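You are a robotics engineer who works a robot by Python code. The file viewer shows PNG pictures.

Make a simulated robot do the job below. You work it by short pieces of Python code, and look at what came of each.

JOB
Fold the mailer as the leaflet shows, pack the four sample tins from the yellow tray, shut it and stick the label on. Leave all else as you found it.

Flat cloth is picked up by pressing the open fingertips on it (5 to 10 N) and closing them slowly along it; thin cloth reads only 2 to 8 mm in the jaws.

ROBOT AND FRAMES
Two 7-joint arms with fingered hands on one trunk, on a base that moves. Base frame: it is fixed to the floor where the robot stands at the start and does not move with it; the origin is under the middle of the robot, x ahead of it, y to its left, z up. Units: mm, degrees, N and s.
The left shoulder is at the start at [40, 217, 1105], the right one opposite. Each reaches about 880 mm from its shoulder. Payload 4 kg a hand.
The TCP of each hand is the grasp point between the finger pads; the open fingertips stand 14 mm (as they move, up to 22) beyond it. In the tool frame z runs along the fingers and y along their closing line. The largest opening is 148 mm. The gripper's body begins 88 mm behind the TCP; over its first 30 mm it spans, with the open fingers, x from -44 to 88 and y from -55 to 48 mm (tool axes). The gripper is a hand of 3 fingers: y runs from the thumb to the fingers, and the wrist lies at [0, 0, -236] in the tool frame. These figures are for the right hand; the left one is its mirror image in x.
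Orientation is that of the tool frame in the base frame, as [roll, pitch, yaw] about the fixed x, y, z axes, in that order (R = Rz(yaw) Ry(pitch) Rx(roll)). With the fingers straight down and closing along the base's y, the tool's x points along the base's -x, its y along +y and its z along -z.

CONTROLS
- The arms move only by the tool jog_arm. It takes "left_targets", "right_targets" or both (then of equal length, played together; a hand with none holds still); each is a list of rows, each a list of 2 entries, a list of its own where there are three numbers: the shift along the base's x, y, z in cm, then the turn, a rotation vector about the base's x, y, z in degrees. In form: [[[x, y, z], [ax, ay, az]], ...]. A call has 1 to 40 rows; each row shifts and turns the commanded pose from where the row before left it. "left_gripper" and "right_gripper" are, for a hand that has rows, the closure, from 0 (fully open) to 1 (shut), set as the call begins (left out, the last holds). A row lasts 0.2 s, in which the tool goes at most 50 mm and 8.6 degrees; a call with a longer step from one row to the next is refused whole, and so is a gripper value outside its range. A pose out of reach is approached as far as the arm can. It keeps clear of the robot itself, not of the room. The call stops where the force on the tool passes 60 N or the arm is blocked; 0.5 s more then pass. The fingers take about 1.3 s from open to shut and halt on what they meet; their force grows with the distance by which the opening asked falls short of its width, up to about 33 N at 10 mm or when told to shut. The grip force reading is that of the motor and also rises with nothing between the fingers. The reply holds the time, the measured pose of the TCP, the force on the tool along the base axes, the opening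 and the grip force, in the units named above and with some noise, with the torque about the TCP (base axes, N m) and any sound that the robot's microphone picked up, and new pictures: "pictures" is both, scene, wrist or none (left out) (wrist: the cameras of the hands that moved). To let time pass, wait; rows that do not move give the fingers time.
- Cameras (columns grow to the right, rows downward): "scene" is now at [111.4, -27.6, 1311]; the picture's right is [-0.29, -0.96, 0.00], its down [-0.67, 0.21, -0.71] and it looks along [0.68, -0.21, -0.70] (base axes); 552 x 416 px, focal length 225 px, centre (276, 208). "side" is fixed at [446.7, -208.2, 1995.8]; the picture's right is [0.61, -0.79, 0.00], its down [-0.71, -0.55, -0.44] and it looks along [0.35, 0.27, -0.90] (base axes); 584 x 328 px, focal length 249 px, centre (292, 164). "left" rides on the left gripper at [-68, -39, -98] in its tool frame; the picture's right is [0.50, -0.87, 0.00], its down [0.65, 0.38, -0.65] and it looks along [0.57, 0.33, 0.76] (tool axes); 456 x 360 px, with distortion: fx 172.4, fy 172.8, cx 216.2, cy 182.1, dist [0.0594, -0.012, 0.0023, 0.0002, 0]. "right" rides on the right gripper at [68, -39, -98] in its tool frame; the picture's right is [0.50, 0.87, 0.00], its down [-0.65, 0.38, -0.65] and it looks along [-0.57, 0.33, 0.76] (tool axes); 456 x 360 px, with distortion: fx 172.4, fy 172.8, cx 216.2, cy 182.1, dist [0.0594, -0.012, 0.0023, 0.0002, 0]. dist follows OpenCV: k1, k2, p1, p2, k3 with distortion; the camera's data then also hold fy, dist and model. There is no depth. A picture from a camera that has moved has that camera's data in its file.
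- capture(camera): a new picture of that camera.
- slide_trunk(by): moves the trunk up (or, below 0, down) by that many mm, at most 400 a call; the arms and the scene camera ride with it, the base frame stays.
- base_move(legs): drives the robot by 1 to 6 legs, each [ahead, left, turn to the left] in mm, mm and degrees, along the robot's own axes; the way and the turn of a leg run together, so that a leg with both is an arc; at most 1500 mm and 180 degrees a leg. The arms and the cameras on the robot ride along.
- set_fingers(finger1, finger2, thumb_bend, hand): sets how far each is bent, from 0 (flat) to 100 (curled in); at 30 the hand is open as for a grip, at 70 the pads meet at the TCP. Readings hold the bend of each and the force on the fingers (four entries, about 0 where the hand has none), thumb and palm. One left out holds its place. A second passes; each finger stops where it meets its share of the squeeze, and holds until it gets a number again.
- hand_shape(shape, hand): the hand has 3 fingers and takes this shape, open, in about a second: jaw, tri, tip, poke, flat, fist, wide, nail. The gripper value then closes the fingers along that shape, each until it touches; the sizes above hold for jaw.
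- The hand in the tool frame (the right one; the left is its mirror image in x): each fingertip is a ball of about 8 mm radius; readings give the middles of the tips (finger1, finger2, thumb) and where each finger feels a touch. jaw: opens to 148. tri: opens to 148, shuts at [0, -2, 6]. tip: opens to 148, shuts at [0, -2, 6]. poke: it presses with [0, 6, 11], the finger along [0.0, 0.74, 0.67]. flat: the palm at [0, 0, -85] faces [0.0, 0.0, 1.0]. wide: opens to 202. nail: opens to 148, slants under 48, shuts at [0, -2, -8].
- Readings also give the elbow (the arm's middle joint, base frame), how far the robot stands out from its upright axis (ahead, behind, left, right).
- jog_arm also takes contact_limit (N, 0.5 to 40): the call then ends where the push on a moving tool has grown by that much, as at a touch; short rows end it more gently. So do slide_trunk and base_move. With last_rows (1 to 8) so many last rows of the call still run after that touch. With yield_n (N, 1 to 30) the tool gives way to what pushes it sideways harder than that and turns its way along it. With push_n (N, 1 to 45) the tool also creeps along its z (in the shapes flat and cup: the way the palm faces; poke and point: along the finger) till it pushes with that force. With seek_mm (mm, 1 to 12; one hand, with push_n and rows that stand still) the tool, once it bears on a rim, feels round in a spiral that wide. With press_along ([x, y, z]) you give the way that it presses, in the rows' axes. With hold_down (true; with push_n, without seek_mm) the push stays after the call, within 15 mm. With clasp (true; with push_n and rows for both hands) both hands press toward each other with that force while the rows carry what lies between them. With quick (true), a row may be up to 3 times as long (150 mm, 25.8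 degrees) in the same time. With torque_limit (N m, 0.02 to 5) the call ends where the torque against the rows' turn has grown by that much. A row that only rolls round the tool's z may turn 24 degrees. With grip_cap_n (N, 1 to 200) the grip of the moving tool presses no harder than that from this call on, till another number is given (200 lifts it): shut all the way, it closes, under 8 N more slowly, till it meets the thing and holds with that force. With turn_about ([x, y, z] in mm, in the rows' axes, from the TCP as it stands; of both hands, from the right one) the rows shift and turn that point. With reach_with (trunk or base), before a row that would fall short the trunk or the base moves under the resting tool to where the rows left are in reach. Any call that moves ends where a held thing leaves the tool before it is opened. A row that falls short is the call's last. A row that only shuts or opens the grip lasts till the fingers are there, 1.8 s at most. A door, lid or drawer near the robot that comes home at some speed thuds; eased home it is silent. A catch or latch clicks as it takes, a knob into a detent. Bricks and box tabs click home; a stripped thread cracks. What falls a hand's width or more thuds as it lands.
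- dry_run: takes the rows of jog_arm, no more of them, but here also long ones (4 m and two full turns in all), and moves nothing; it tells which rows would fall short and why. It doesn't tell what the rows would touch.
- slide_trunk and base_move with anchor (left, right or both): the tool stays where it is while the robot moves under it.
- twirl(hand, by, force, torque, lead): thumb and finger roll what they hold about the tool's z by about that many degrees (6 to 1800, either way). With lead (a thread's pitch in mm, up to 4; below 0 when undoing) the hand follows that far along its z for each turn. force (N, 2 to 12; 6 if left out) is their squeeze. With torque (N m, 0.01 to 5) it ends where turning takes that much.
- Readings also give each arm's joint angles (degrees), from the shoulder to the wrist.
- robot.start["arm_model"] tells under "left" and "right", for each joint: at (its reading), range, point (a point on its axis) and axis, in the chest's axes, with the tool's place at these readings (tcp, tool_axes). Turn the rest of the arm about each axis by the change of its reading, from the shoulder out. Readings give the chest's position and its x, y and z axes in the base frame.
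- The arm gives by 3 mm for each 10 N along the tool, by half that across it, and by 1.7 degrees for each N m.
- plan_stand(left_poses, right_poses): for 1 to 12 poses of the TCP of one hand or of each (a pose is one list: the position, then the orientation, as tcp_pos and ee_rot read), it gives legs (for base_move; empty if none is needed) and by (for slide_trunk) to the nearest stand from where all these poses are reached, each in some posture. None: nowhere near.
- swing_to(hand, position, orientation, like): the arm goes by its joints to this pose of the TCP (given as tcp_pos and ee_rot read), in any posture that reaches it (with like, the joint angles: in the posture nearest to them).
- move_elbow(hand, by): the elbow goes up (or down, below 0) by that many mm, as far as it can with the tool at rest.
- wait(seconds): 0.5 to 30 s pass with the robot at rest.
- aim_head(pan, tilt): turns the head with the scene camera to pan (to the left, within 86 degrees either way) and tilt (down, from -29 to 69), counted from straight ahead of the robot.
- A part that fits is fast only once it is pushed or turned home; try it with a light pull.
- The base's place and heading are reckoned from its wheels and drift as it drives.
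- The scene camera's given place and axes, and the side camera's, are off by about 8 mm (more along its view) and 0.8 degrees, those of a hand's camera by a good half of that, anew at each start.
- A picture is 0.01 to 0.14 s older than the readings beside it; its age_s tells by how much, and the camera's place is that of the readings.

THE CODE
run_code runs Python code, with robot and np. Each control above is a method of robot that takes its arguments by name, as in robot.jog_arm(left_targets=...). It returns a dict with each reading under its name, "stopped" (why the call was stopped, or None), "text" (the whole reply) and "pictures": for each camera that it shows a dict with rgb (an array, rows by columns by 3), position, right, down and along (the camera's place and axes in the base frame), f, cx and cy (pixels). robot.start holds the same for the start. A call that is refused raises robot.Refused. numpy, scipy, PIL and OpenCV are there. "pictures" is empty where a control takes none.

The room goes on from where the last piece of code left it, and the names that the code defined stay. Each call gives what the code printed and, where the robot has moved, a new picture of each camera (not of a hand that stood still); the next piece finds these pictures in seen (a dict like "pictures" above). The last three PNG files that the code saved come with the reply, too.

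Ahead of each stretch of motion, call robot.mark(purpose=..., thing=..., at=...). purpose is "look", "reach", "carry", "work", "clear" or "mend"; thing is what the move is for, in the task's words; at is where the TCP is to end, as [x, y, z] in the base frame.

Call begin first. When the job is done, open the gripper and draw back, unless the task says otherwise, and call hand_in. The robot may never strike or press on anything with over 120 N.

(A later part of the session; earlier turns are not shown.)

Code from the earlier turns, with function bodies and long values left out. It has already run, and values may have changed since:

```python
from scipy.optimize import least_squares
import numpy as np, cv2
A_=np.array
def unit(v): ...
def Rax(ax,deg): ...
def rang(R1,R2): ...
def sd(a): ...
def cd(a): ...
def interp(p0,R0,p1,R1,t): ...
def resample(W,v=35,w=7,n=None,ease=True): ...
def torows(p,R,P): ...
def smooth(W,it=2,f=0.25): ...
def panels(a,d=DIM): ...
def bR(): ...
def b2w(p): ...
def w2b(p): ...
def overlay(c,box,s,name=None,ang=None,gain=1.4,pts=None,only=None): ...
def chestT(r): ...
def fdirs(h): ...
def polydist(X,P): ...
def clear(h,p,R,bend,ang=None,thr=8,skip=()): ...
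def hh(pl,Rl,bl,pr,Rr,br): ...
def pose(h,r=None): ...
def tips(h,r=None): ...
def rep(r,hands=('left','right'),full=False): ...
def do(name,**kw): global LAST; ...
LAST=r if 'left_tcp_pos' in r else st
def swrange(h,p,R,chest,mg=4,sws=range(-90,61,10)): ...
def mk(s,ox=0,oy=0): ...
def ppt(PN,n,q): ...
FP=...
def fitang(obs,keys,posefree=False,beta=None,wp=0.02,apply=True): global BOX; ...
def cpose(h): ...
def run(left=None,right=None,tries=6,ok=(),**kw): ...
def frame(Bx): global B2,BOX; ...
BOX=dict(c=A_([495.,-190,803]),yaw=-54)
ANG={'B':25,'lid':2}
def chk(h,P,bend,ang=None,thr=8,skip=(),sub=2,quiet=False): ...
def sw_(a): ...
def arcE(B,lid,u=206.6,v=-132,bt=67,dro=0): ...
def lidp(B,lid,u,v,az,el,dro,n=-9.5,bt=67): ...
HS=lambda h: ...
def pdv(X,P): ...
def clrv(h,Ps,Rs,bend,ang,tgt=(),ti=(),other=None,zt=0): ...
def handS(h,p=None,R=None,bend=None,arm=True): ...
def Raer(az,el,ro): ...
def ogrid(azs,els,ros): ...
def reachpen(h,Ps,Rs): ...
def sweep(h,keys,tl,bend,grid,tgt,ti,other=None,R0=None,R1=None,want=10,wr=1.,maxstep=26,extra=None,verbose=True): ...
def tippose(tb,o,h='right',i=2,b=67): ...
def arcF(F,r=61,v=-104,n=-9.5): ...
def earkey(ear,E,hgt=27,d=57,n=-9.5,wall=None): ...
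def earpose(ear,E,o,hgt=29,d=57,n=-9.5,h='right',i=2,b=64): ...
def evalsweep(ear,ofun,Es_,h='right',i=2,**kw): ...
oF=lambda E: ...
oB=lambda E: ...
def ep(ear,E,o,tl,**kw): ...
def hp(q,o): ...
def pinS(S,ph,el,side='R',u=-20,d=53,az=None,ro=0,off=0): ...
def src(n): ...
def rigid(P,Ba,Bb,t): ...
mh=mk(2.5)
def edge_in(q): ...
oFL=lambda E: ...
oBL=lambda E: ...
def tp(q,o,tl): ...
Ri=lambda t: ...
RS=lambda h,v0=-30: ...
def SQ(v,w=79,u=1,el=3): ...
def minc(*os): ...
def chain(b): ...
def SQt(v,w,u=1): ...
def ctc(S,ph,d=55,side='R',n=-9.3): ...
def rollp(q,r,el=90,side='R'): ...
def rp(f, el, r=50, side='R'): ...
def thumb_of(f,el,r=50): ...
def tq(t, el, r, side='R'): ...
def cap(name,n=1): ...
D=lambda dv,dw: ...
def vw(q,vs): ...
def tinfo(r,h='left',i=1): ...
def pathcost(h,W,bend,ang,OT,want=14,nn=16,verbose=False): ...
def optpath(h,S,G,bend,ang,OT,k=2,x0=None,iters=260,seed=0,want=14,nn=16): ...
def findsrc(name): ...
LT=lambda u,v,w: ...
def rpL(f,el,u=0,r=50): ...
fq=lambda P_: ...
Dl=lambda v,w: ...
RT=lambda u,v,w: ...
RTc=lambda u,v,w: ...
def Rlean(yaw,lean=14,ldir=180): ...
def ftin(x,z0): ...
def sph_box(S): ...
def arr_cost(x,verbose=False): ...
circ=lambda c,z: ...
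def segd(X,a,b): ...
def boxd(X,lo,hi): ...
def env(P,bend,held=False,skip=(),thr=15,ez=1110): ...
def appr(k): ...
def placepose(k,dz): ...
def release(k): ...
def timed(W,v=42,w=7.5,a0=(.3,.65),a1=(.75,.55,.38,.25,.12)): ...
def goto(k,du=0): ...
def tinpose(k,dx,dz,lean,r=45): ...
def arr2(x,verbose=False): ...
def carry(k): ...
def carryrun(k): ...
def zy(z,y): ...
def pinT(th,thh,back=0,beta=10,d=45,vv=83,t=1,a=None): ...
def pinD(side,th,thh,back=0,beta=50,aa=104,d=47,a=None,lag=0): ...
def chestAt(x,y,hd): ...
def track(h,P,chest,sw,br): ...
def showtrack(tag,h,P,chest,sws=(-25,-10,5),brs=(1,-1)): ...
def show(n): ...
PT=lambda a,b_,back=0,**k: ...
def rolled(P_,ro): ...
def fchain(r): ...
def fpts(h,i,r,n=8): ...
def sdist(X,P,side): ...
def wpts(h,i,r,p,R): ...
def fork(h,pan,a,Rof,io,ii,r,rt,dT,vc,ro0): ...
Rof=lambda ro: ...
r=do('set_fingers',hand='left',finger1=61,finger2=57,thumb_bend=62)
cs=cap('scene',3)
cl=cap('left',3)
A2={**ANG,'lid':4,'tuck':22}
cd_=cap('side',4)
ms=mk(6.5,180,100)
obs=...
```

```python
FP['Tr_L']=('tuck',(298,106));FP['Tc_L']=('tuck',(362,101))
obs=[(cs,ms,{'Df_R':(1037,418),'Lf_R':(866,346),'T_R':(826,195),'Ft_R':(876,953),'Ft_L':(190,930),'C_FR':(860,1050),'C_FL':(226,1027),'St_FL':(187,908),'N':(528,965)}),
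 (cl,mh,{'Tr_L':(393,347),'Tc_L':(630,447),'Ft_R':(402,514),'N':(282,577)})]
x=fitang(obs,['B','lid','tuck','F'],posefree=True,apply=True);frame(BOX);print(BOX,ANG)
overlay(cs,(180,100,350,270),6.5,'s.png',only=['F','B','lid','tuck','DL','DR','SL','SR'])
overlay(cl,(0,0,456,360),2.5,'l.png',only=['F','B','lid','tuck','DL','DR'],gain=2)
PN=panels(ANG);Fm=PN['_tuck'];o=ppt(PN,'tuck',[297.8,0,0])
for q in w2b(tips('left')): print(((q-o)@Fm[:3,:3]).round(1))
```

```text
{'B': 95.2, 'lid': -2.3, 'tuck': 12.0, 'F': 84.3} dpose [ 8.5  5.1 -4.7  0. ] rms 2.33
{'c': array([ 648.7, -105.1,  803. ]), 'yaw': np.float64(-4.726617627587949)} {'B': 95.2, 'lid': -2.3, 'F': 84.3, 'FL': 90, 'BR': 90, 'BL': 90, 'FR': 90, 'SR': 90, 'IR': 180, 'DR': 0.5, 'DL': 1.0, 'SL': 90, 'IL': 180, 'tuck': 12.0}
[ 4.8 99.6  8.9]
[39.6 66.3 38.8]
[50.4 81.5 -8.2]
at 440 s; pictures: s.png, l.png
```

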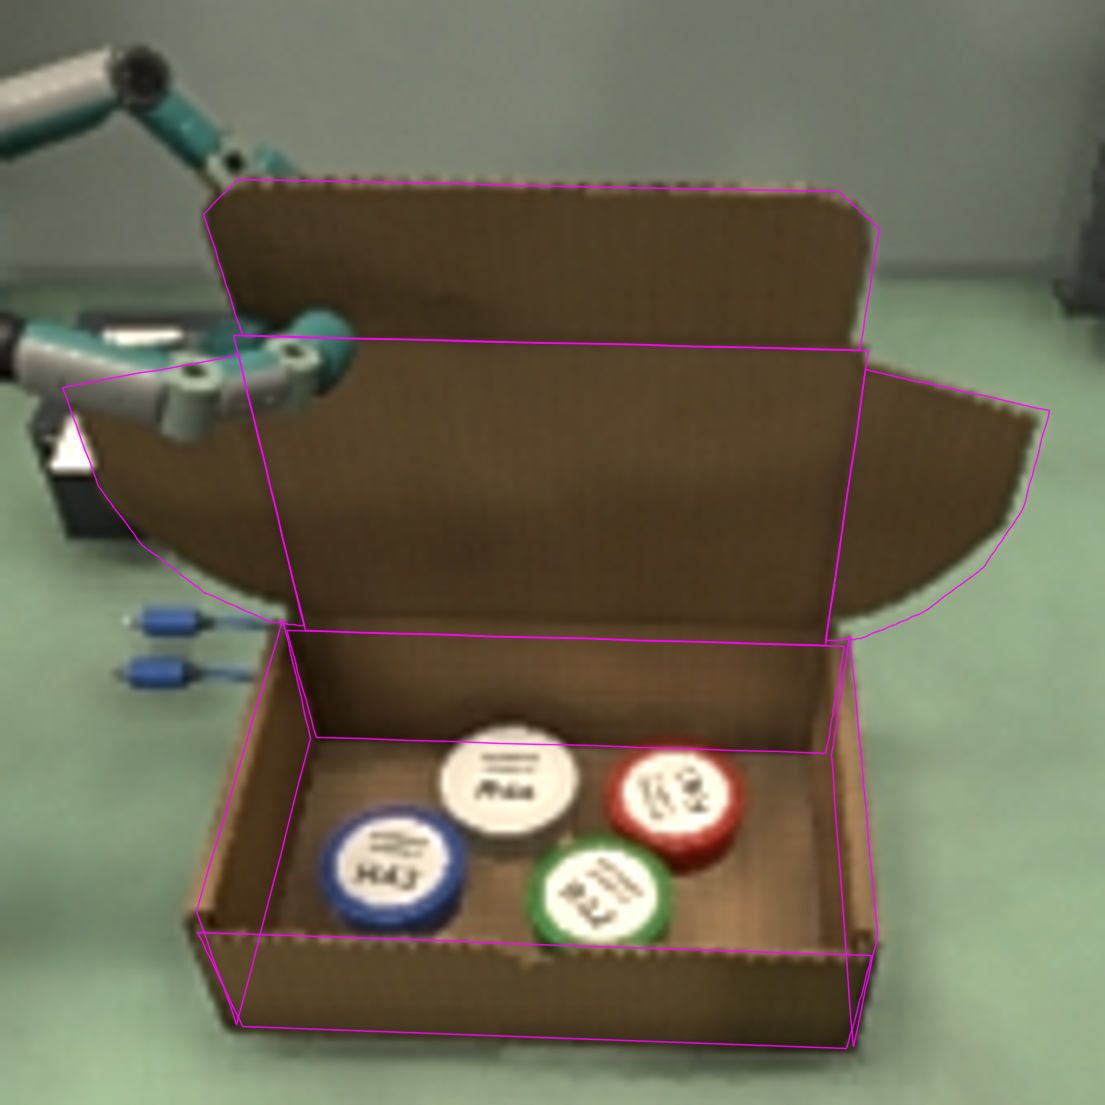

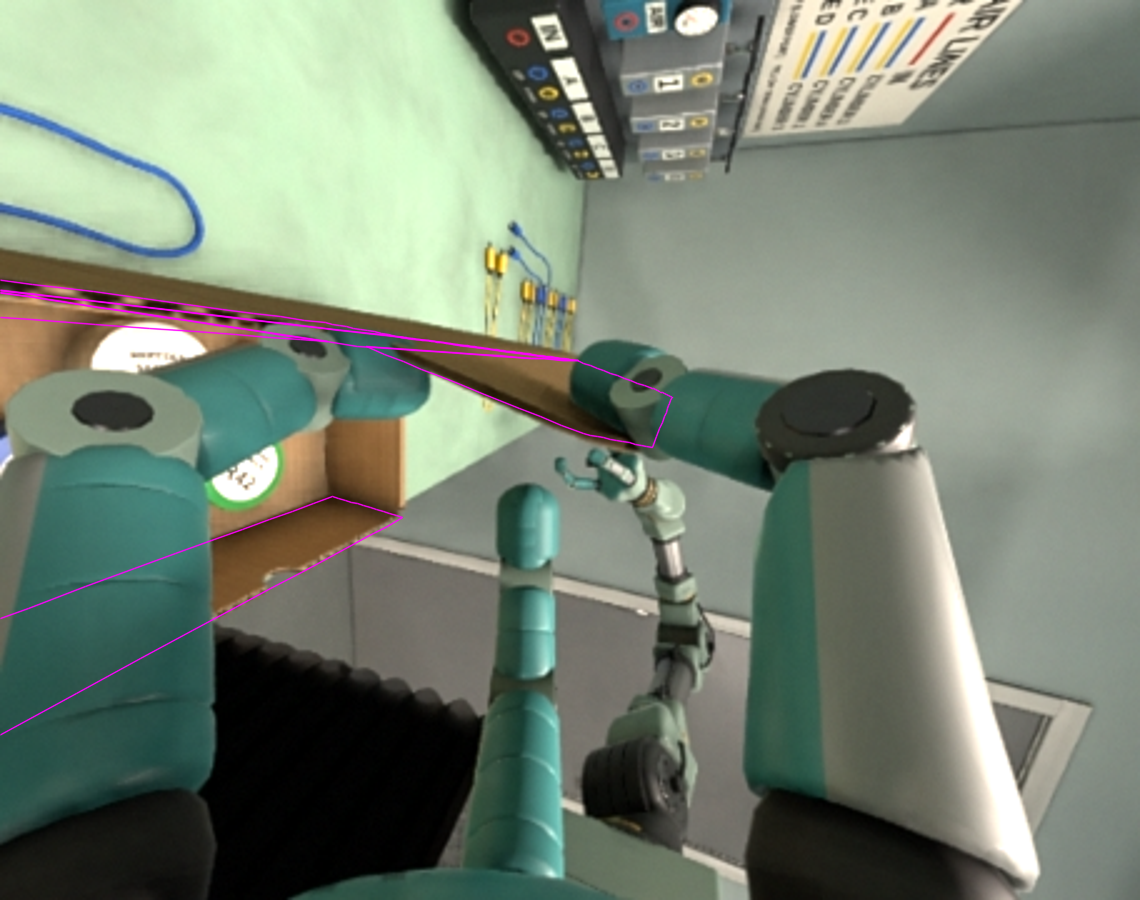

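```python
ANG.update(B=87.,lid=9.8,tuck=9.)
PN=panels(ANG);Fm=PN['_tuck'];o=ppt(PN,'tuck',[297.8,0,0]);print(o)
for q in w2b(tips('left')): print(((q-o)@Fm[:3,:3]).round(1))
def rotab(P_,c,ax,a):
    Q=Rax(ax,a);return c+Q@(P_[0]-c),Q@P_[1]
def fgeo(h,p,R,T):
    """finger spheres from measured tips T (tool frame)"""
    out=[]
    for i in range(3):
        d=fdirs(h)[i];t=A_(T[i],float);r=t@d;S=fpts(h,i,max(r,9.7));dl=t-S[-1,:3]
        wgt=np.clip((S[:,2]+90)/96,0,1)[:,None];X=S[:,:3]+wgt*dl
        out.append(np.c_[p+X@R.T,S[:,3]])
    return out
def fclear(h,P_,T,a,thr=10):
    o={}
    for i,X in enumerate(fgeo(h,*P_,T)):
        for n_,Q in panels(a).items():
            if n_[0]=='_': continue
            d=polydist(X[:,:3],b2w(Q))-X[:,3]-1.5
            if d.min()<thr: o['%s:f%d'%(n_,i)]=(round(float(d.min()),1),int(d.argmin()))
    o.update({k:v for k,v in clear(h,*P_,[58]*3,a,thr).items() if any(s in k for s in('body','cam','palm'))})
    return o
axc=-bR()[:,1];P0=cpose('left');T0=LAST['left_fingertips'];oc=b2w(o)
PP=[rotab(P0,oc,axc,a) for a in range(0,101,10)]
for a,P_ in zip(range(0,101,10),PP): print(a,P_[0].round(),P_[1][:,2].round(2),fclear('left',P_,T0,{**ANG,'tuck':9+a}))
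for n in (7,9,11): showtrack('cone %d'%(10*n-10),'left',PP[:n],chestT(LAST),brs=(1,),sws=(-45,-25,-10))
print(robot.dry_run(left_targets=torows(*P0,resample(PP,20,8)))['text'])
```

```text
[ 62.8   0.  220.4]
[ 5.8 99.6  9.4]
[41.  66.3 38.7]
[51.  81.5 -8.5]
0 [ 700.  -25. 1056.] [ 0.4 -0.9 -0.3] {'lid:f0': (1.2, 23), 'tuck:f0': (-1.2, 23), 'DL:f0': (8.7, 21), 'tuck:f2': (-1.7, 17)}
10 [ 694.  -25. 1052.] [ 0.5 -0.9 -0.2] {'lid:f0': (1.2, 23), 'tuck:f0': (-1.2, 23), 'DL:f0': (7.8, 21), 'tuck:f2': (-1.7, 17)}
20 [ 690.  -24. 1047.] [ 0.5 -0.9 -0.1] {'lid:f0': (1.2, 23), 'tuck:f0': (-1.2, 23), 'DL:f0': (6.8, 21), 'tuck:f2': (-1.7, 17)}
30 [ 686.  -24. 1042.] [ 0.5 -0.9 -0. ] {'lid:f0': (1.2, 23), 'tuck:f0': (-1.2, 23), 'DL:f0': (5.7, 21), 'tuck:f2': (-1.7, 17)}
40 [ 683.  -24. 1036.] [ 0.5 -0.9  0.1] {'lid:f0': (1.1, 23), 'tuck:f0': (-1.2, 23), 'DL:f0': (4.5, 21), 'tuck:f2': (-1.7, 17)}
50 [ 682.  -24. 1030.] [ 0.5 -0.9  0.2] {'lid:f0': (0.7, 23), 'tuck:f0': (-1.2, 23), 'DL:f0': (3.3, 21), 'tuck:f2': (-1.7, 17)}
60 [ 681.  -24. 1023.] [ 0.4 -0.9  0.3] {'lid:f0': (-0.0, 23), 'tuck:f0': (-1.2, 23), 'DL:f0': (2.0, 21), 'tuck:f2': (-1.7, 17)}
70 [ 682.  -24. 1017.] [ 0.4 -0.9  0.3] {'lid:f0': (-1.0, 23), 'tuck:f0': (-1.2, 23), 'DL:f0': (-0.0, 8), 'tuck:f2': (-1.7, 17)}
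80 [ 683.  -24. 1011.] [ 0.3 -0.9  0.4] {'lid:f0': (-2.3, 23), 'tuck:f0': (-1.2, 23), 'DL:f0': (-3.4, 8), 'tuck:f2': (-1.7, 17)}
90 [ 686.  -24. 1005.] [ 0.2 -0.8  0.5] {'lid:f0': (-3.7, 23), 'tuck:f0': (-1.2, 23), 'DL:f0': (-7.1, 8), 'tuck:f2': (-1.7, 17)}
100 [690. -24. 999.] [ 0.1 -0.8  0.5] {'lid:f0': (-5.3, 23), 'tuck:f0': (-1.2, 23), 'DL:f0': (-11.0, 8), 'tuck:f2': (-1.7, 17)}
cone 60 +  | m  25 j4 q5 -112> -70 q6   71>  33 q7   -7> -93 | m  25 j4 q5  -96> -23 q6   49>  18 q7   -1>-126 | m  -2 j7 q5  -82>  27 q6   33>  20 q7   -1>-174
cone 80 +  | m  25 j4 q5 -112> -43 q6   71>  43 q7   -7>-145 | m  -1 j7 q5  -96>  -7 q6   49>  38 q7   -1>-173 | m -24 j7 q5  -82>  17 q6   33>  42 q7   -1>-196
cone 100 +  | m -10 j7 q5 -112> -36 q6   71>  64 q7   -7>-182 | m -28 j7 q5  -96> -11 q6   49>  61 q7   -1>-200 | m -42 j7 q5  -82>   5 q6   33>  65 q7   -1>-214
every row is in reach
left fingertips at the last pose, as now bent (base frame): [[715.0, -11.0, 1014.0], [695.0, -43.0, 972.0], [667.0, -26.0, 1009.0]]
at 440 s; pictures: scene, side
```

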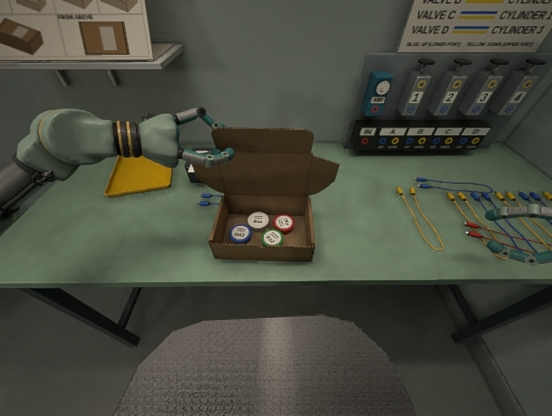

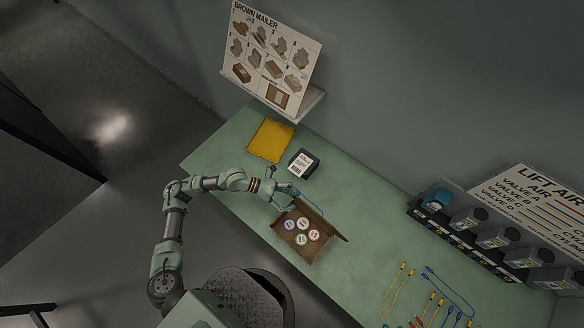

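```python
P=[rotab(P0,oc,axc,a) for a in (2.5,7,12,17,22,26,28)]
r=run(left=P,check=True);print(r['left_fingertips'])
cs=cap('scene',3);cl=cap('left',3)
A2={**ANG,'tuck':36}
overlay(cs,(180,100,350,270),6.5,'s.png',ang=A2,only=['F','B','lid','tuck','DL','DR','SL','SR'])
overlay(cl,(0,0,456,360),2.5,'l.png',ang=A2,only=['F','B','lid','tuck','DL','DR'],gain=2)
```

```text
t 441.8 stopped: None
  left p [686.7, -24.4, 1041.5] rot [-92.7, -1.3, -150.6] F [-0.9, -0.9, 0.7] T [-0.09, 0.34, 0.02] w 37.2 gf 5.7 bend [58.0, 57.0, 58.0] ff [6.2, 0.1, 0.0, 0.1, 5.1, 0.1]
    q [51.0, 51.8, -46.7, 119.1, -99.0, 26.7, -18.4] elbow [392.8, 383.7, 972.1] tips(box) [[52.0, 98.4, 216.4], [7.0, 65.6, 223.0], [34.1, 80.9, 262.8]]
  >> left_touch: [[-28.8, 17.0, 7.0], -, [4.4, -29.9, -16.3]]
  >> left joints allow a turn about the tool's z of: [150.0, -250.0]
   cmd-meas left [-0.1  0.4  1.7] 0.6
[[-26.0, 21.5, 0.4], [29.8, 16.1, 2.0], [-0.3, -24.5, 2.7]]
at 442 s; pictures: scene, left, side, s.png, l.png
```

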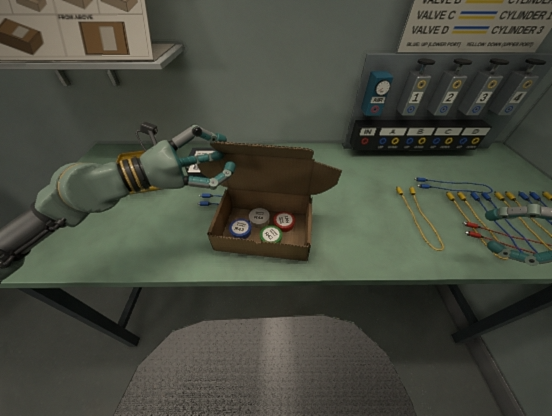

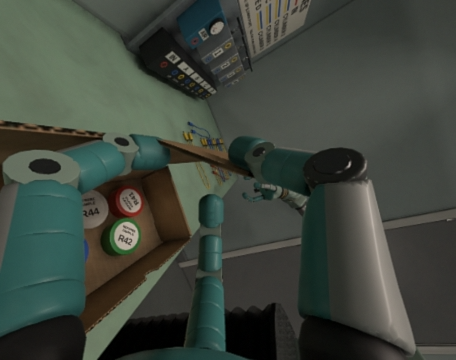

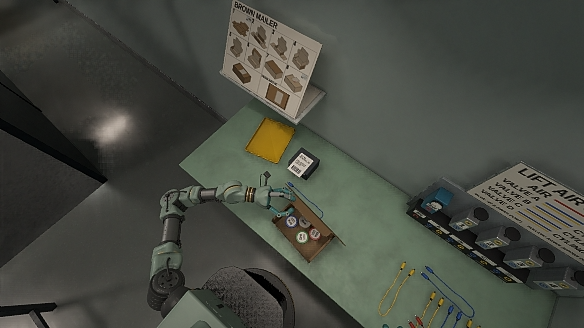

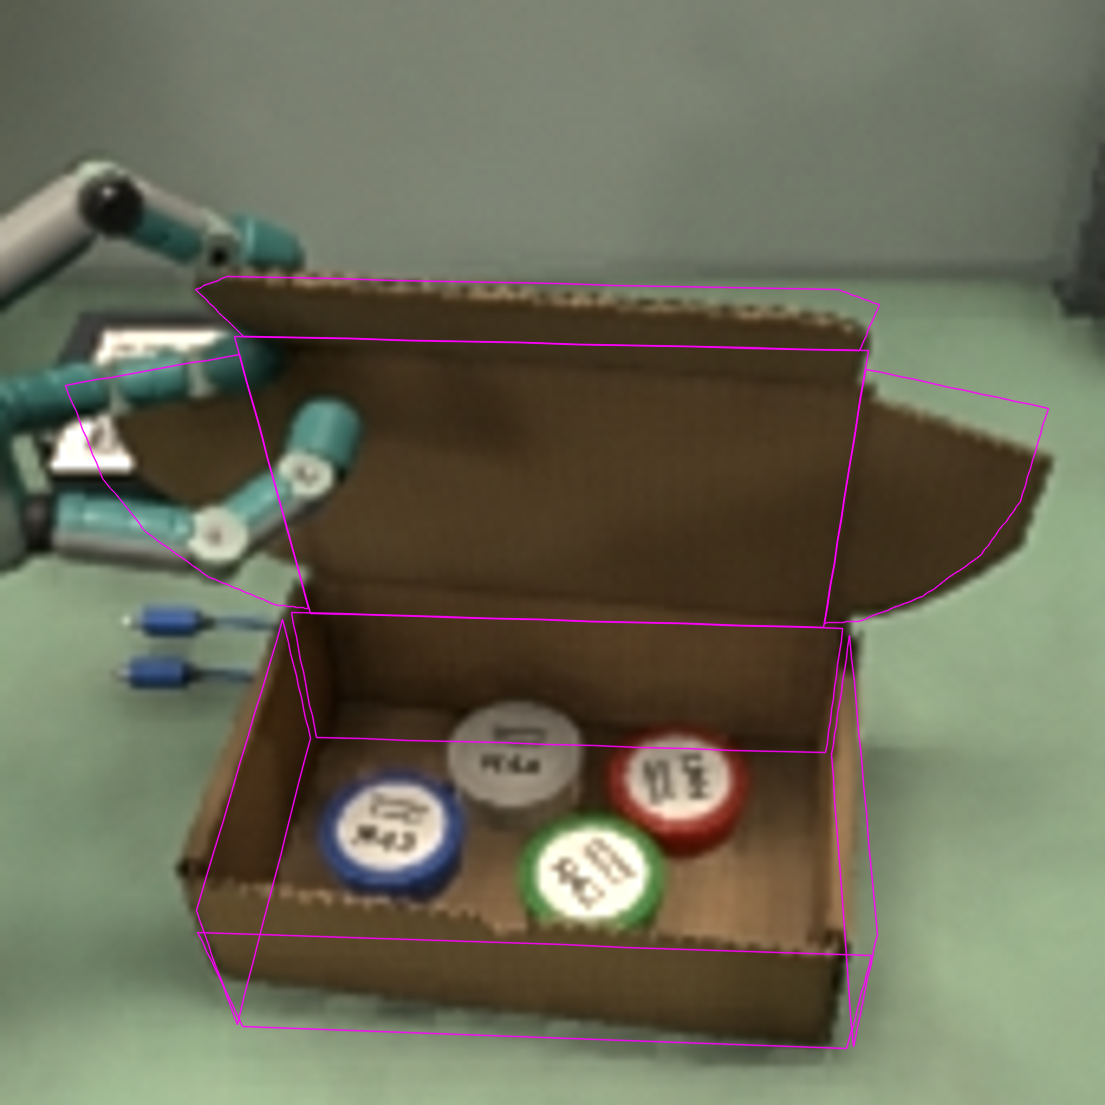

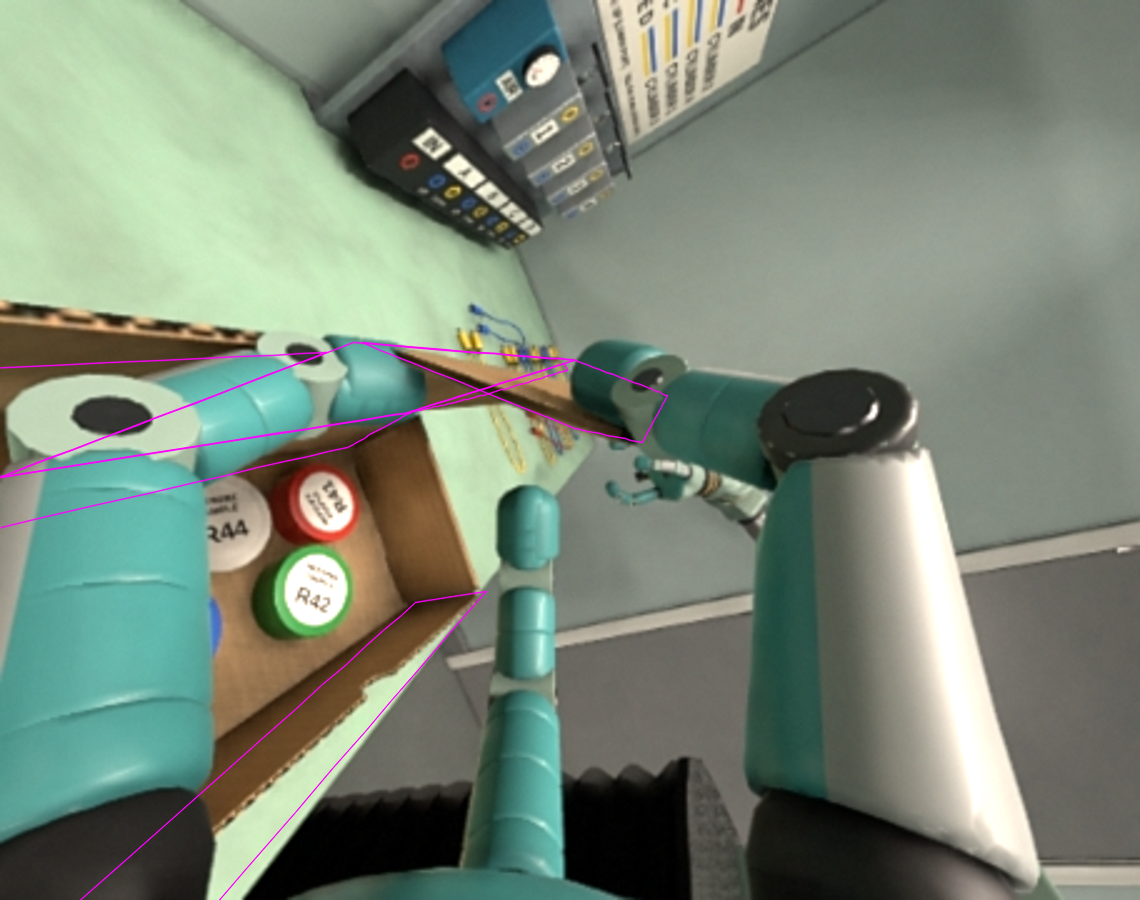

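```python
cs=cap('scene',6);cd_=cap('side',6);cl=cap('left',4)
obs=[(cs,ms,{'Df_R':(1052,462),'Lf_R':(873,387),'T_R':(826,318),'T_L':(235,270),'Ft_R':(842,950),'Ft_L':(180,878),'C_FR':(830,1043),'C_FL':(220,975),'N':(510,932),'Lh_L':(303,578),'Lh_R':(835,622)}),
 (cl,mh,{'Ft_R':(480,594),'N':(366,692)})]
x=fitang(obs,['B','lid','tuck','F'],posefree=True,apply=True);frame(BOX);print(BOX,ANG)
overlay(cs,(180,100,350,270),6.5,'s.png',only=['F','B','lid','tuck','DL','DR','SL','SR'])
overlay(cl,(0,0,456,360),2.5,'l.png',only=['F','B','lid','tuck','DL','DR'],gain=2)
overlay(cd_,(265,165,365,270),11,'d.png',only=['F','B','lid','tuck','DL','DR','SL','SR'],gain=1.6)
PN=panels(ANG);Fm=PN['_tuck'];o=ppt(PN,'tuck',[297.8,0,0])
for q in w2b(tips('left')): print(((q-o)@Fm[:3,:3]).round(1))
print(b2w(PN['base']).round())
```

```text
{'B': 87.8, 'lid': 17.0, 'tuck': 24.2, 'F': 83.0} dpose [13.   2.6 -5.   0. ] rms 1.12
{'c': array([ 661.7, -102.5,  803. ]), 'yaw': np.float64(-9.731694922468677)} {'B': 87.8, 'lid': 17.0, 'F': 83.0, 'FL': 90, 'BR': 90, 'BL': 90, 'FR': 90, 'SR': 90, 'IR': 180, 'DR': 0.5, 'DL': 1.0, 'SL': 90, 'IL': 180, 'tuck': 24.2}
[ 6.6 97.8  8.4]
[38.2 61.2 36.9]
[53.  78.8 -8.1]
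[[ 566. -207.  803.]
 [ 717. -233.  803.]
 [ 757.    2.  803.]
 [ 607.   28.  803.]]
at 442 s; pictures: s.png, l.png, d.png
```

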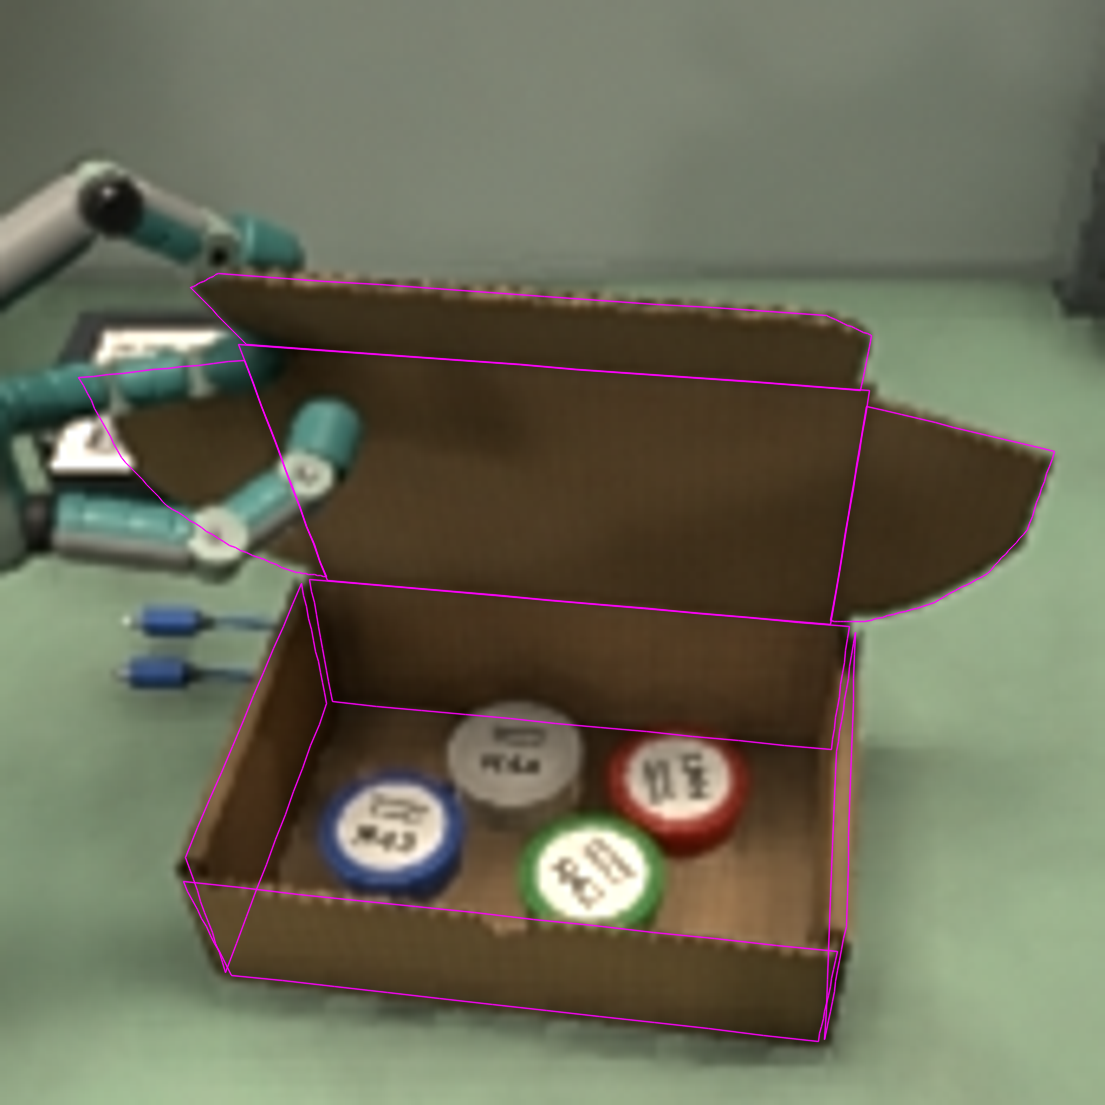

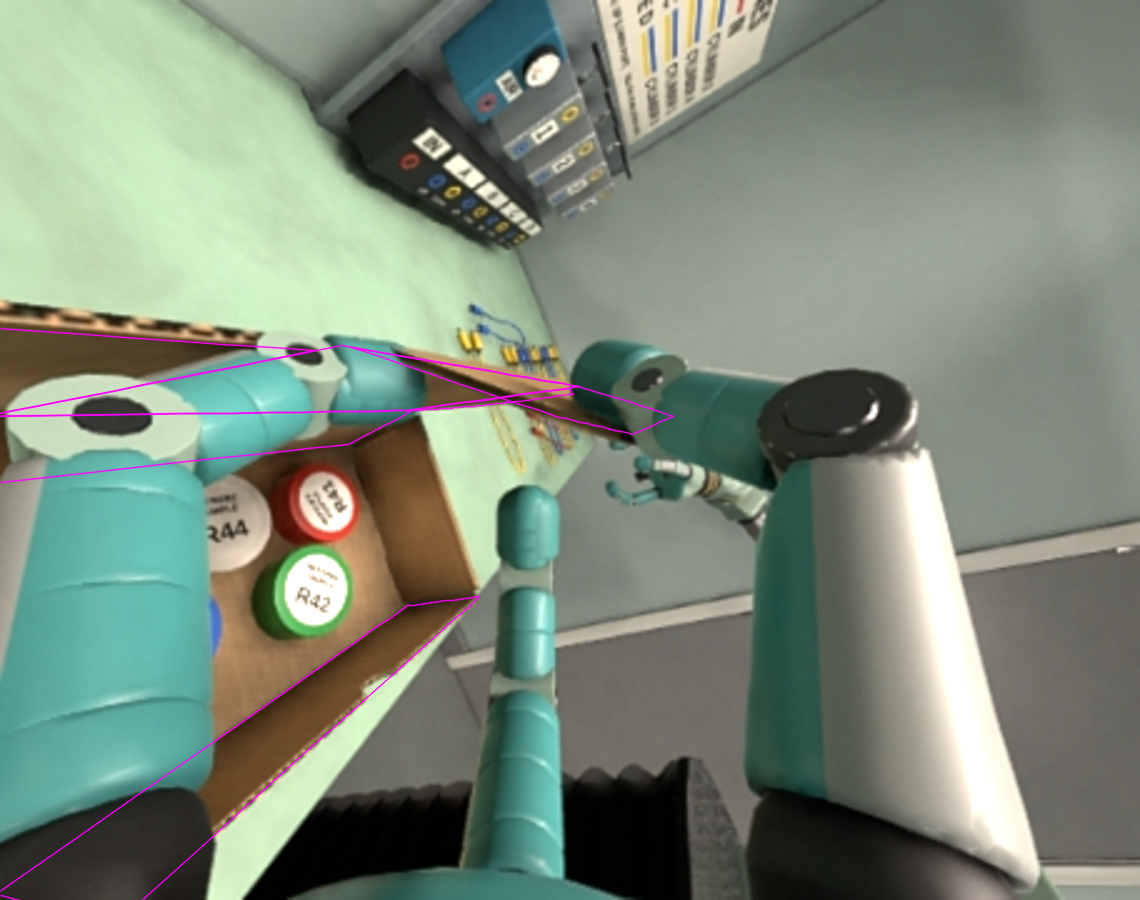

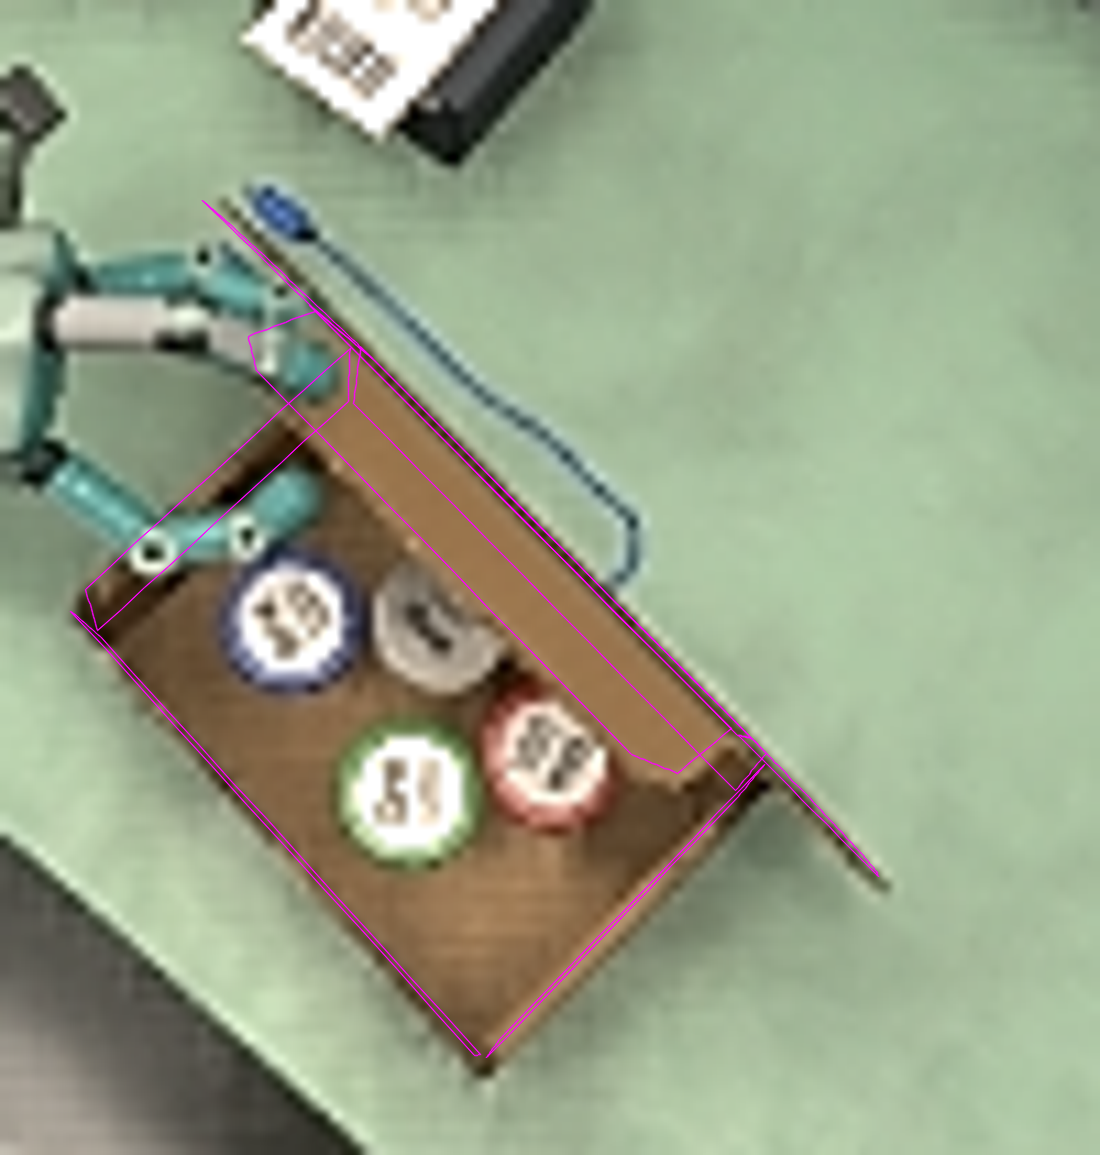

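```python
def rmin(a,b):
    a=unit(a);b=unit(b);c=np.cross(a,b);n=np.linalg.norm(c)
    return np.eye(3) if n<1e-9 else Rax(c/n,np.degrees(np.arctan2(n,a@b)))
def pframe(pan,a):
    PN=panels(a);F=PN['_'+pan];nin=bR()@F[:3,2]
    if pan=='tuck': return b2w(PN[pan]),b2w(ppt(PN,pan,[297.8,0,0])),bR()@F[:3,0],bR()@F[:3,1],nin
    t=1 if pan=='DL' else -1
    return b2w(PN[pan]),b2w(ppt(PN,pan,[150.8,t*109,0])),t*bR()@F[:3,1],bR()@F[:3,0],nin
def fork2(h,pan,a,Rof,T,io,ii,dI,vI,ro0,pen=(-1.5,-1.5)):
    P,o,e_d,e_c,nin=pframe(pan,a)
    def mkp(x):
        R=Rof(x[1]);return o+e_d*dI+nin*x[0]+e_c*vI-R@A_(T[ii]),R
    def f(x):
        G=fgeo(h,*mkp(x),T);return [sdist(G[io],P,-nin).min()-pen[0],sdist(G[ii],P,nin).min()-pen[1]]
    s=least_squares(f,[9,ro0],x_scale=[1,2]);P_=mkp(s.x);G=fgeo(h,*P_,T)
    jt=sdist(G[io],P,-nin).argmin();ji=sdist(G[ii],P,nin).argmin();loc=lambda X:[round(float((X[:3]-o)@e)) for e in (e_d,e_c,nin)]
    return P_,s.x,dict(res=round(float(np.abs(s.fun).max()),1),out=(int(jt),loc(G[io][jt])),tipo=loc(G[io][-1]),inn=(int(ji),loc(G[ii][ji])),oth={k:v for k,v in fclear(h,P_,T,a,6).items() if k not in('%s:f%d'%(pan,io),'%s:f%d'%(pan,ii))})
T0=LAST['left_fingertips'];pm,Rm_=pose('left');pc,Rc=cpose('left')
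P,o,e_d,e_c,nin=pframe('tuck',ANG);G=fgeo('left',pm,Rm_,T0);print('pen now',sdist(G[2],P,-nin).min(),sdist(G[0],P,nin).min(),bR().T@Rc[:,2])
Ba=dict(BOX);Bb=dict(c=A_([640.,-106,803]),yaw=0.)
zE=bR()@unit(A_([0.42,-0.89,-0.12]));FK=[];ro=0
for t,th,ld,dI,vI in ((0,24,17,6.6,97.8),(.33,35,16,7,96),(.67,46,15,8,95),(1,58,14,9,94),(1,72,13,11,94),(1,86,12,13,94),(1,100,12,14,94),(1,108,12,15,94)):
    z=unit(Rc[:,2]*(1-t)+zE*t);R1=rmin(Rc[:,2],z)@Rc
    P_,x,inf=fork2('left','tuck',{**ANG,'lid':ld,'tuck':th},lambda ro:R1@Rax([0,0,1],ro),T0,2,0,dI,vI,ro,pen=(-2.5,-1.5));ro=x[1]+10
    FK.append(rigid(P_,Ba,Bb,t));print(th,x.round(1),FK[-1][0].round(1),FK[-1][1][:,2].round(2),inf)
showtrack('fork','left',FK,chestT(LAST),brs=(1,),sws=(-45,-25,-10))
# right hook
def hook(u,v=50,w=56,o=(10,68,0)):
    R=Raer(*o);return b2w([u,v,w])-R@A_([0,20.7,6]),R
for o in ((0,68,0),(15,68,-14),(30,62,-27)):
    H=hook(-62,o=o);print(o,H[0].round(),w2b(H[0]+A_([[36,20.7,6],[-36,20.7,6],[0,-41,6]])@H[1].T).round().tolist(),swrange('right',*H,chestT(LAST)),clear('right',*H,[52]*3,thr=10),hh(*pose('left'),[58]*3,*H,[52]*3))
print(rang(cpose('right')[1],H[1]))
```

```text
pen now -5.364875730052113 -0.5627173666664493 [ 0.6 -0.8 -0. ]
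24 [ 7.5 -3.1] [ 688.3  -23.9 1043.2] [ 0.5 -0.9 -0. ] {'res': 0.0, 'out': (17, [66, 95, -7]), 'tipo': [53, 80, -11], 'inn': (23, [7, 98, 7]), 'oth': {'lid:f0': (1.0, 23)}}
35 [7.5 9.1] [ 674.   -26.3 1036.8] [ 0.5 -0.9 -0.1] {'res': 0.0, 'out': (16, [68, 90, -7]), 'tipo': [52, 74, -8], 'inn': (23, [7, 96, 7]), 'oth': {'lid:f0': (1.3, 23)}}
46 [ 7.6 19.8] [ 660.4  -26.7 1030.7] [ 0.4 -0.9 -0.1] {'res': 0.0, 'out': (23, [53, 71, -6]), 'tipo': [53, 71, -6], 'inn': (20, [10, 104, 8]), 'oth': {'lid:f0': (2.0, 23)}}
58 [ 9.2 27.2] [ 648.2  -26.5 1024.1] [ 0.4 -0.9 -0.1] {'res': 0.0, 'out': (23, [53, 70, -6]), 'tipo': [53, 70, -6], 'inn': (19, [11, 107, 8]), 'oth': {'lid:f0': (3.5, 23)}}
72 [10.4 37.3] [ 648.9  -26.3 1015.4] [ 0.4 -0.9 -0.1] {'res': 0.0, 'out': (23, [54, 69, -6]), 'tipo': [54, 69, -6], 'inn': (19, [13, 106, 8]), 'oth': {'lid:f0': (4.7, 23)}}
86 [11.6 47.3] [ 651.7  -25.6 1006.2] [ 0.4 -0.9 -0.1] {'res': 0.0, 'out': (23, [56, 69, -6]), 'tipo': [56, 69, -6], 'inn': (18, [15, 109, 7]), 'oth': {'lid:f0': (4.8, 23), 'DL:f0': (6.0, 19)}}
100 [13. 58.] [655.4 -24.4 995.9] [ 0.4 -0.9 -0.1] {'res': 0.0, 'out': (23, [56, 69, -6]), 'tipo': [56, 69, -6], 'inn': (18, [15, 109, 7]), 'oth': {'lid:f0': (2.5, 23), 'DL:f0': (4.0, 18)}}
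108 [13.6 64.5] [658.3 -23.5 990.2] [ 0.4 -0.9 -0.1] {'res': 0.0, 'out': (23, [57, 70, -6]), 'tipo': [57, 70, -6], 'inn': (18, [16, 109, 8]), 'oth': {'lid:f0': (1.0, 23), 'DL:f0': (2.7, 18)}}
fork +  | m  20 j4 q5 -108>-106 q6   49>  54 q7  -25>-101 | m  20 j4 q5  -97> -93 q6   27>  32 q7  -17> -95 | m  20 j4 q5  -86> -77 q6   10>  16 q7  -15> -98
(0, 68, 0) [588. -39. 857.] [[-62.0, 86.0, 56.0], [-62.0, 14.0, 56.0], [-119.0, 50.0, 33.0]] + .......55#######  - .......7######## [108, -4, -113, 109, -125, 87, -81] [108, -4, -113, 109, 105, -87, 150] {'F:f0.1': 8.1, 'F:f0.2': 9.1, 'F:f1.1': 8.1, 'F:f1.2': 9.1} (54, 'f1.1', 'body-120')
(15, 68, -14) [589. -50. 857.] [[-79.0, 82.0, 53.0], [-45.0, 18.0, 59.0], [-112.0, 21.0, 34.0]] + ......755#######  - ......########## [108, 1, -115, 114, -128, 80, -104] [101, 3, -107, 114, 99, -91, 123] {'F:f0.1': -6.2, 'F:f0.2': -9.2, 'F:tip0': -3.3} (61, 'f1.1', 'body-120')
(30, 62, -27) [594. -58. 856.] [[-91.0, 71.0, 48.0], [-33.0, 29.0, 64.0], [-90.0, 1.0, 30.0]] + .....#555#######  - .....########### [108, 6, -117, 121, -139, 75, -122] [93, 11, -102, 121, 88, -96, 98] {'F:f0.1': 8.4, 'F:f0.2': -1.2, 'F:tip0': -3.0, 'F:f2.2': 0.9, 'F:tip2': -1.0} (78, 'f1.1', 'body-120')
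86.77585058225237
at 442 s; pictures: none, as the robot has not moved
```

```python
p0,R0=cpose('right')
for o in ((0,68,0),(20,65,18),(30,60,27),(10,55,8)):
    H=hook(-61,o=o);U=(H[0]+[0,0,62],H[1])
    W=[(p0,R0),(A_([545,-300,985.]),interp(p0,R0,*H,.6)[1]),(U[0]+[-5,-15,12],H[1]),U,H]
    P=timed(smooth(W,2),42,7.5)
    print(o,w2b(H[0]+A_([[36,20.7,6],[-36,20.7,6],[0,-41,6]])@H[1].T).round().tolist(),swrange('right',*H,chestT(LAST)),len(P))
    chk('right',[(p0,R0)]+P,[52]*3,thr=10);print(min(hh(*pose('left'),[58]*3,*q,[52]*3) for q in P))
    H2=rigid(hook(-72,o=o),Ba,Bb,1)
    print(robot.dry_run(right_targets=torows(p0,R0,P+resample([H,H2],20,7)))['text'][:300])
```

```text
(0, 68, 0) [[-61.0, 86.0, 56.0], [-61.0, 14.0, 56.0], [-118.0, 50.0, 33.0]] + .......55#######  - .......7######## [108, -4, -113, 109, -125, 87, -81] [108, -4, -113, 109, 105, -87, 150] 25
  chk right 26 {'F:f0.1': (9.0, 25.0), 'F:f1.1': (9.0, 25.0)}
(29, 'f1.1', 'f0.0')
right hand would fall short: row 7, 8, 9, 10, 11, 12, 13, 14, 15, 16, 17, 18, 19, 20, 21 (row 7: joint 4 at its end (1 is at the shoulder); short by 8.0 mm and 2.0 degrees; another posture of the arm reaches the last pose; with reach_with the robot looks for a place from which the rows are in reach)
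(20, 65, 18) [[-63.0, 86.0, 61.0], [-59.0, 14.0, 51.0], [-117.0, 50.0, 31.0]] + ......#55#######  - ......########## [108, 0, -115, 116, -133, 80, -73] [101, 3, -108, 116, 94, -91, 153] 25
  chk right 26 {'F:f0.2': (7.9, 25.0), 'F:f0.1': (8.7, 25.0), 'F:f1.1': (9.3, 25.0)}
(33, 'f1.1', 'f0.0')
right hand would fall short: row 8, 9, 10, 11, 12, 13, 14, 15, 16, 17, 18, 19, 20, 21 (row 8: joint 4 at its end (1 is at the shoulder); short by 21.0 mm and 6.0 degrees; another posture of the arm reaches the last pose; with reach_with the robot looks for a place from which the rows are in reach)
r
(30, 60, 27) [[-65.0, 85.0, 64.0], [-57.0, 15.0, 48.0], [-116.0, 50.0, 29.0]] + .....#5555######  - .....########### [107, 3, -117, 121, -143, 78, -66] [93, 8, -102, 121, 86, -98, 156] 24
  chk right 25 {'F:f0.2': (6.8, 24.0), 'F:f1.1': (8.3, 24.0), 'F:f0.1': (8.9, 24.0)}
(37, 'f1.1', 'f0.1')
right hand would fall short: row 8, 9, 10, 11, 12, 13, 14, 15, 16, 17, 18, 19, 20 (row 8: joint 4 at its end (1 is at the shoulder); short by 18.0 mm and 5.0 degrees; another posture of the arm reaches the last pose; with reach_with the robot looks for a place from which the rows are in reach)
right
(10, 55, 8) [[-63.0, 86.0, 59.0], [-59.0, 14.0, 53.0], [-112.0, 50.0, 21.0]] + .......#555#####  - .......7777###77 [112, -9, -122, 118, -141, 85, -61] [105, -5, -116, 118, 90, -95, 167] 24
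  chk right 25 {'F:f0.1': (2.8, 24.0), 'F:f1.1': (4.0, 24.0), 'F:f0.2': (4.4, 24.0), 'F:f1.2': (8.4, 24.0), 'table:tip2': (8.6, 24.0)}
(42, 'f1.1', 'f0.1')
right hand would fall short: row 7, 8, 9, 10, 11, 12, 13, 14, 15, 16, 17, 18, 19, 20 (row 7: joint 4 at its end (1 is at the shoulder); short by 7.0 mm and 2.0 degrees; another posture of the arm reaches the last pose; with reach_with the robot looks for a place from which the rows are in reach)
rig
at 442 s; pictures: scene, side
```

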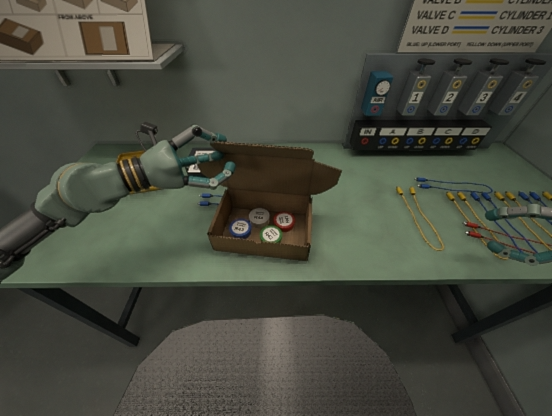

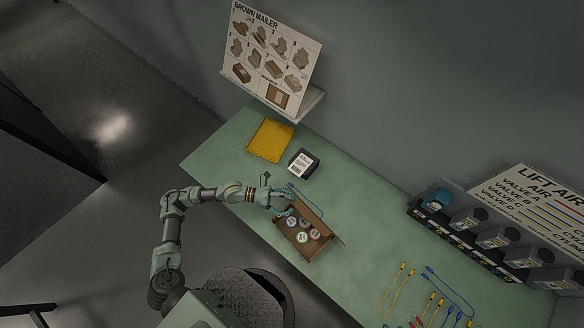

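```python
def Rwall(el,tilt,sgn):
    z=unit(A_([sd(tilt),cd(tilt)*cd(el),-cd(tilt)*sd(el)]));y=unit(A_([1.,0,0])-z[0]*z)*sgn
    return bR()@zy(z,y)
for el,tilt,sgn in ((55,7,1),(55,7,-1),(65,7,1),(65,7,-1),(75,7,1),(75,7,-1)):
    R=Rwall(el,tilt,sgn);H=(b2w([-83,62,56])-R@A_([0,-3,6.]),R);U=(H[0]+[0,0,60],R)
    W=[(p0,R0),(A_([560,-300,975.]),interp(p0,R0,*H,.55)[1]),(U[0]+[0,-20,12],R),U,H]
    P=timed(smooth(W,2),42,7.5)
    print((el,tilt,sgn),round(rang(R0,R)),swrange('right',*H,chestT(LAST)),len(P))
    chk('right',[(p0,R0)]+P,[56]*3,thr=8);print(min(hh(*pose('left'),[58]*3,*q,[56]*3) for q in P))
    H2=rigid(H,Ba,Bb,1)
    print(robot.dry_run(right_targets=torows(p0,R0,P+resample([H,H2],20,7)))['text'][:200])
```

```text
(55, 7, 1) 153 + .7555##########5  - .6#############3 [93, 22, -103, 119, -131, 57, -76] [77, 23, -83, 119, 85, -77, 131] 27
  chk right 28 {}
(27, 'f1.1', 'f0.1')
right hand would fall short: row 20, 21, 22, 23, 24, 25, 26 (row 20: joint 1, 2 at its end (1 is at the shoulder); short by 8.0 mm and 2.0 degrees; another posture of the arm reaches the last pose; wi
(55, 7, -1) 38 + .6555##########5  - .6#############3 [93, 22, -103, 120, -132, 57, 106] [76, 22, -84, 120, 84, -78, -47] 19
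  chk right 20 {'F:tip0': (7.6, 15.5), 'F:tip1': (7.8, 17.5)}
(60, 'f1.1', 'f2.0')
every row is in reach
right fingertips at the last pose, as now bent (base frame): [[535.0, -68.0, 839.0], [535.0, -15.0, 877.0], [591.0, -46.0, 863.0]]
(65, 7, 1) 151 + ...555##########  - ...############# [102, 14, -110, 114, -120, 58, -78] [87, 17, -92, 114, 94, -80, 134] 26
  chk right 27 {}
(19, 'f1.1', 'f0.0')
right hand would fall short: row 10, 11, 13, 20, 21, 22, 23, 24, 26 (row 10: joint 4 at its end (1 is at the shoulder); short by 13.0 mm and 4.0 degrees; another posture of the arm reaches the last po
(65, 7, -1) 45 + ...#55##########  - ...############# [95, 16, -101, 115, -126, 69, 97] [87, 17, -92, 115, 93, -80, -44] 19
  chk right 20 {'F:tip0': (7.7, 15.5), 'F:tip1': (7.7, 17.0)}
(46, 'f1.1', 'palm')
every row is in reach
right fingertips at the last pose, as now bent (base frame): [[535.0, -71.0, 844.0], [535.0, -12.0, 872.0], [591.0, -45.0, 864.0]]
(75, 7, 1) 148 + ....655#########  - ....6########### [103, 9, -108, 108, -114, 70, -87] [96, 10, -99, 108, 104, -81, 134] 26
  chk right 27 {}
(11, 'f1.1', 'f0.0')
right hand would fall short: row 9, 10, 11, 12, 13, 14, 15, 16, 17, 18, 19, 20, 23, 27, 28 (row 9: joint 4 at its end (1 is at the shoulder); short by 26.0 mm and 7.0 degrees; another posture of the a
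(75, 7, -1) 53 + ....655#########  - ....6########### [103, 9, -108, 109, -115, 70, 94] [96, 10, -99, 109, 104, -81, -44] 19
  chk right 20 {}
(30, 'f1.1', 'palm')
every row is in reach
right fingertips at the last pose, as now bent (base frame): [[535.0, -74.0, 849.0], [535.0, -11.0, 866.0], [591.0, -44.0, 864.0]]
at 442 s; pictures: scene, side
```

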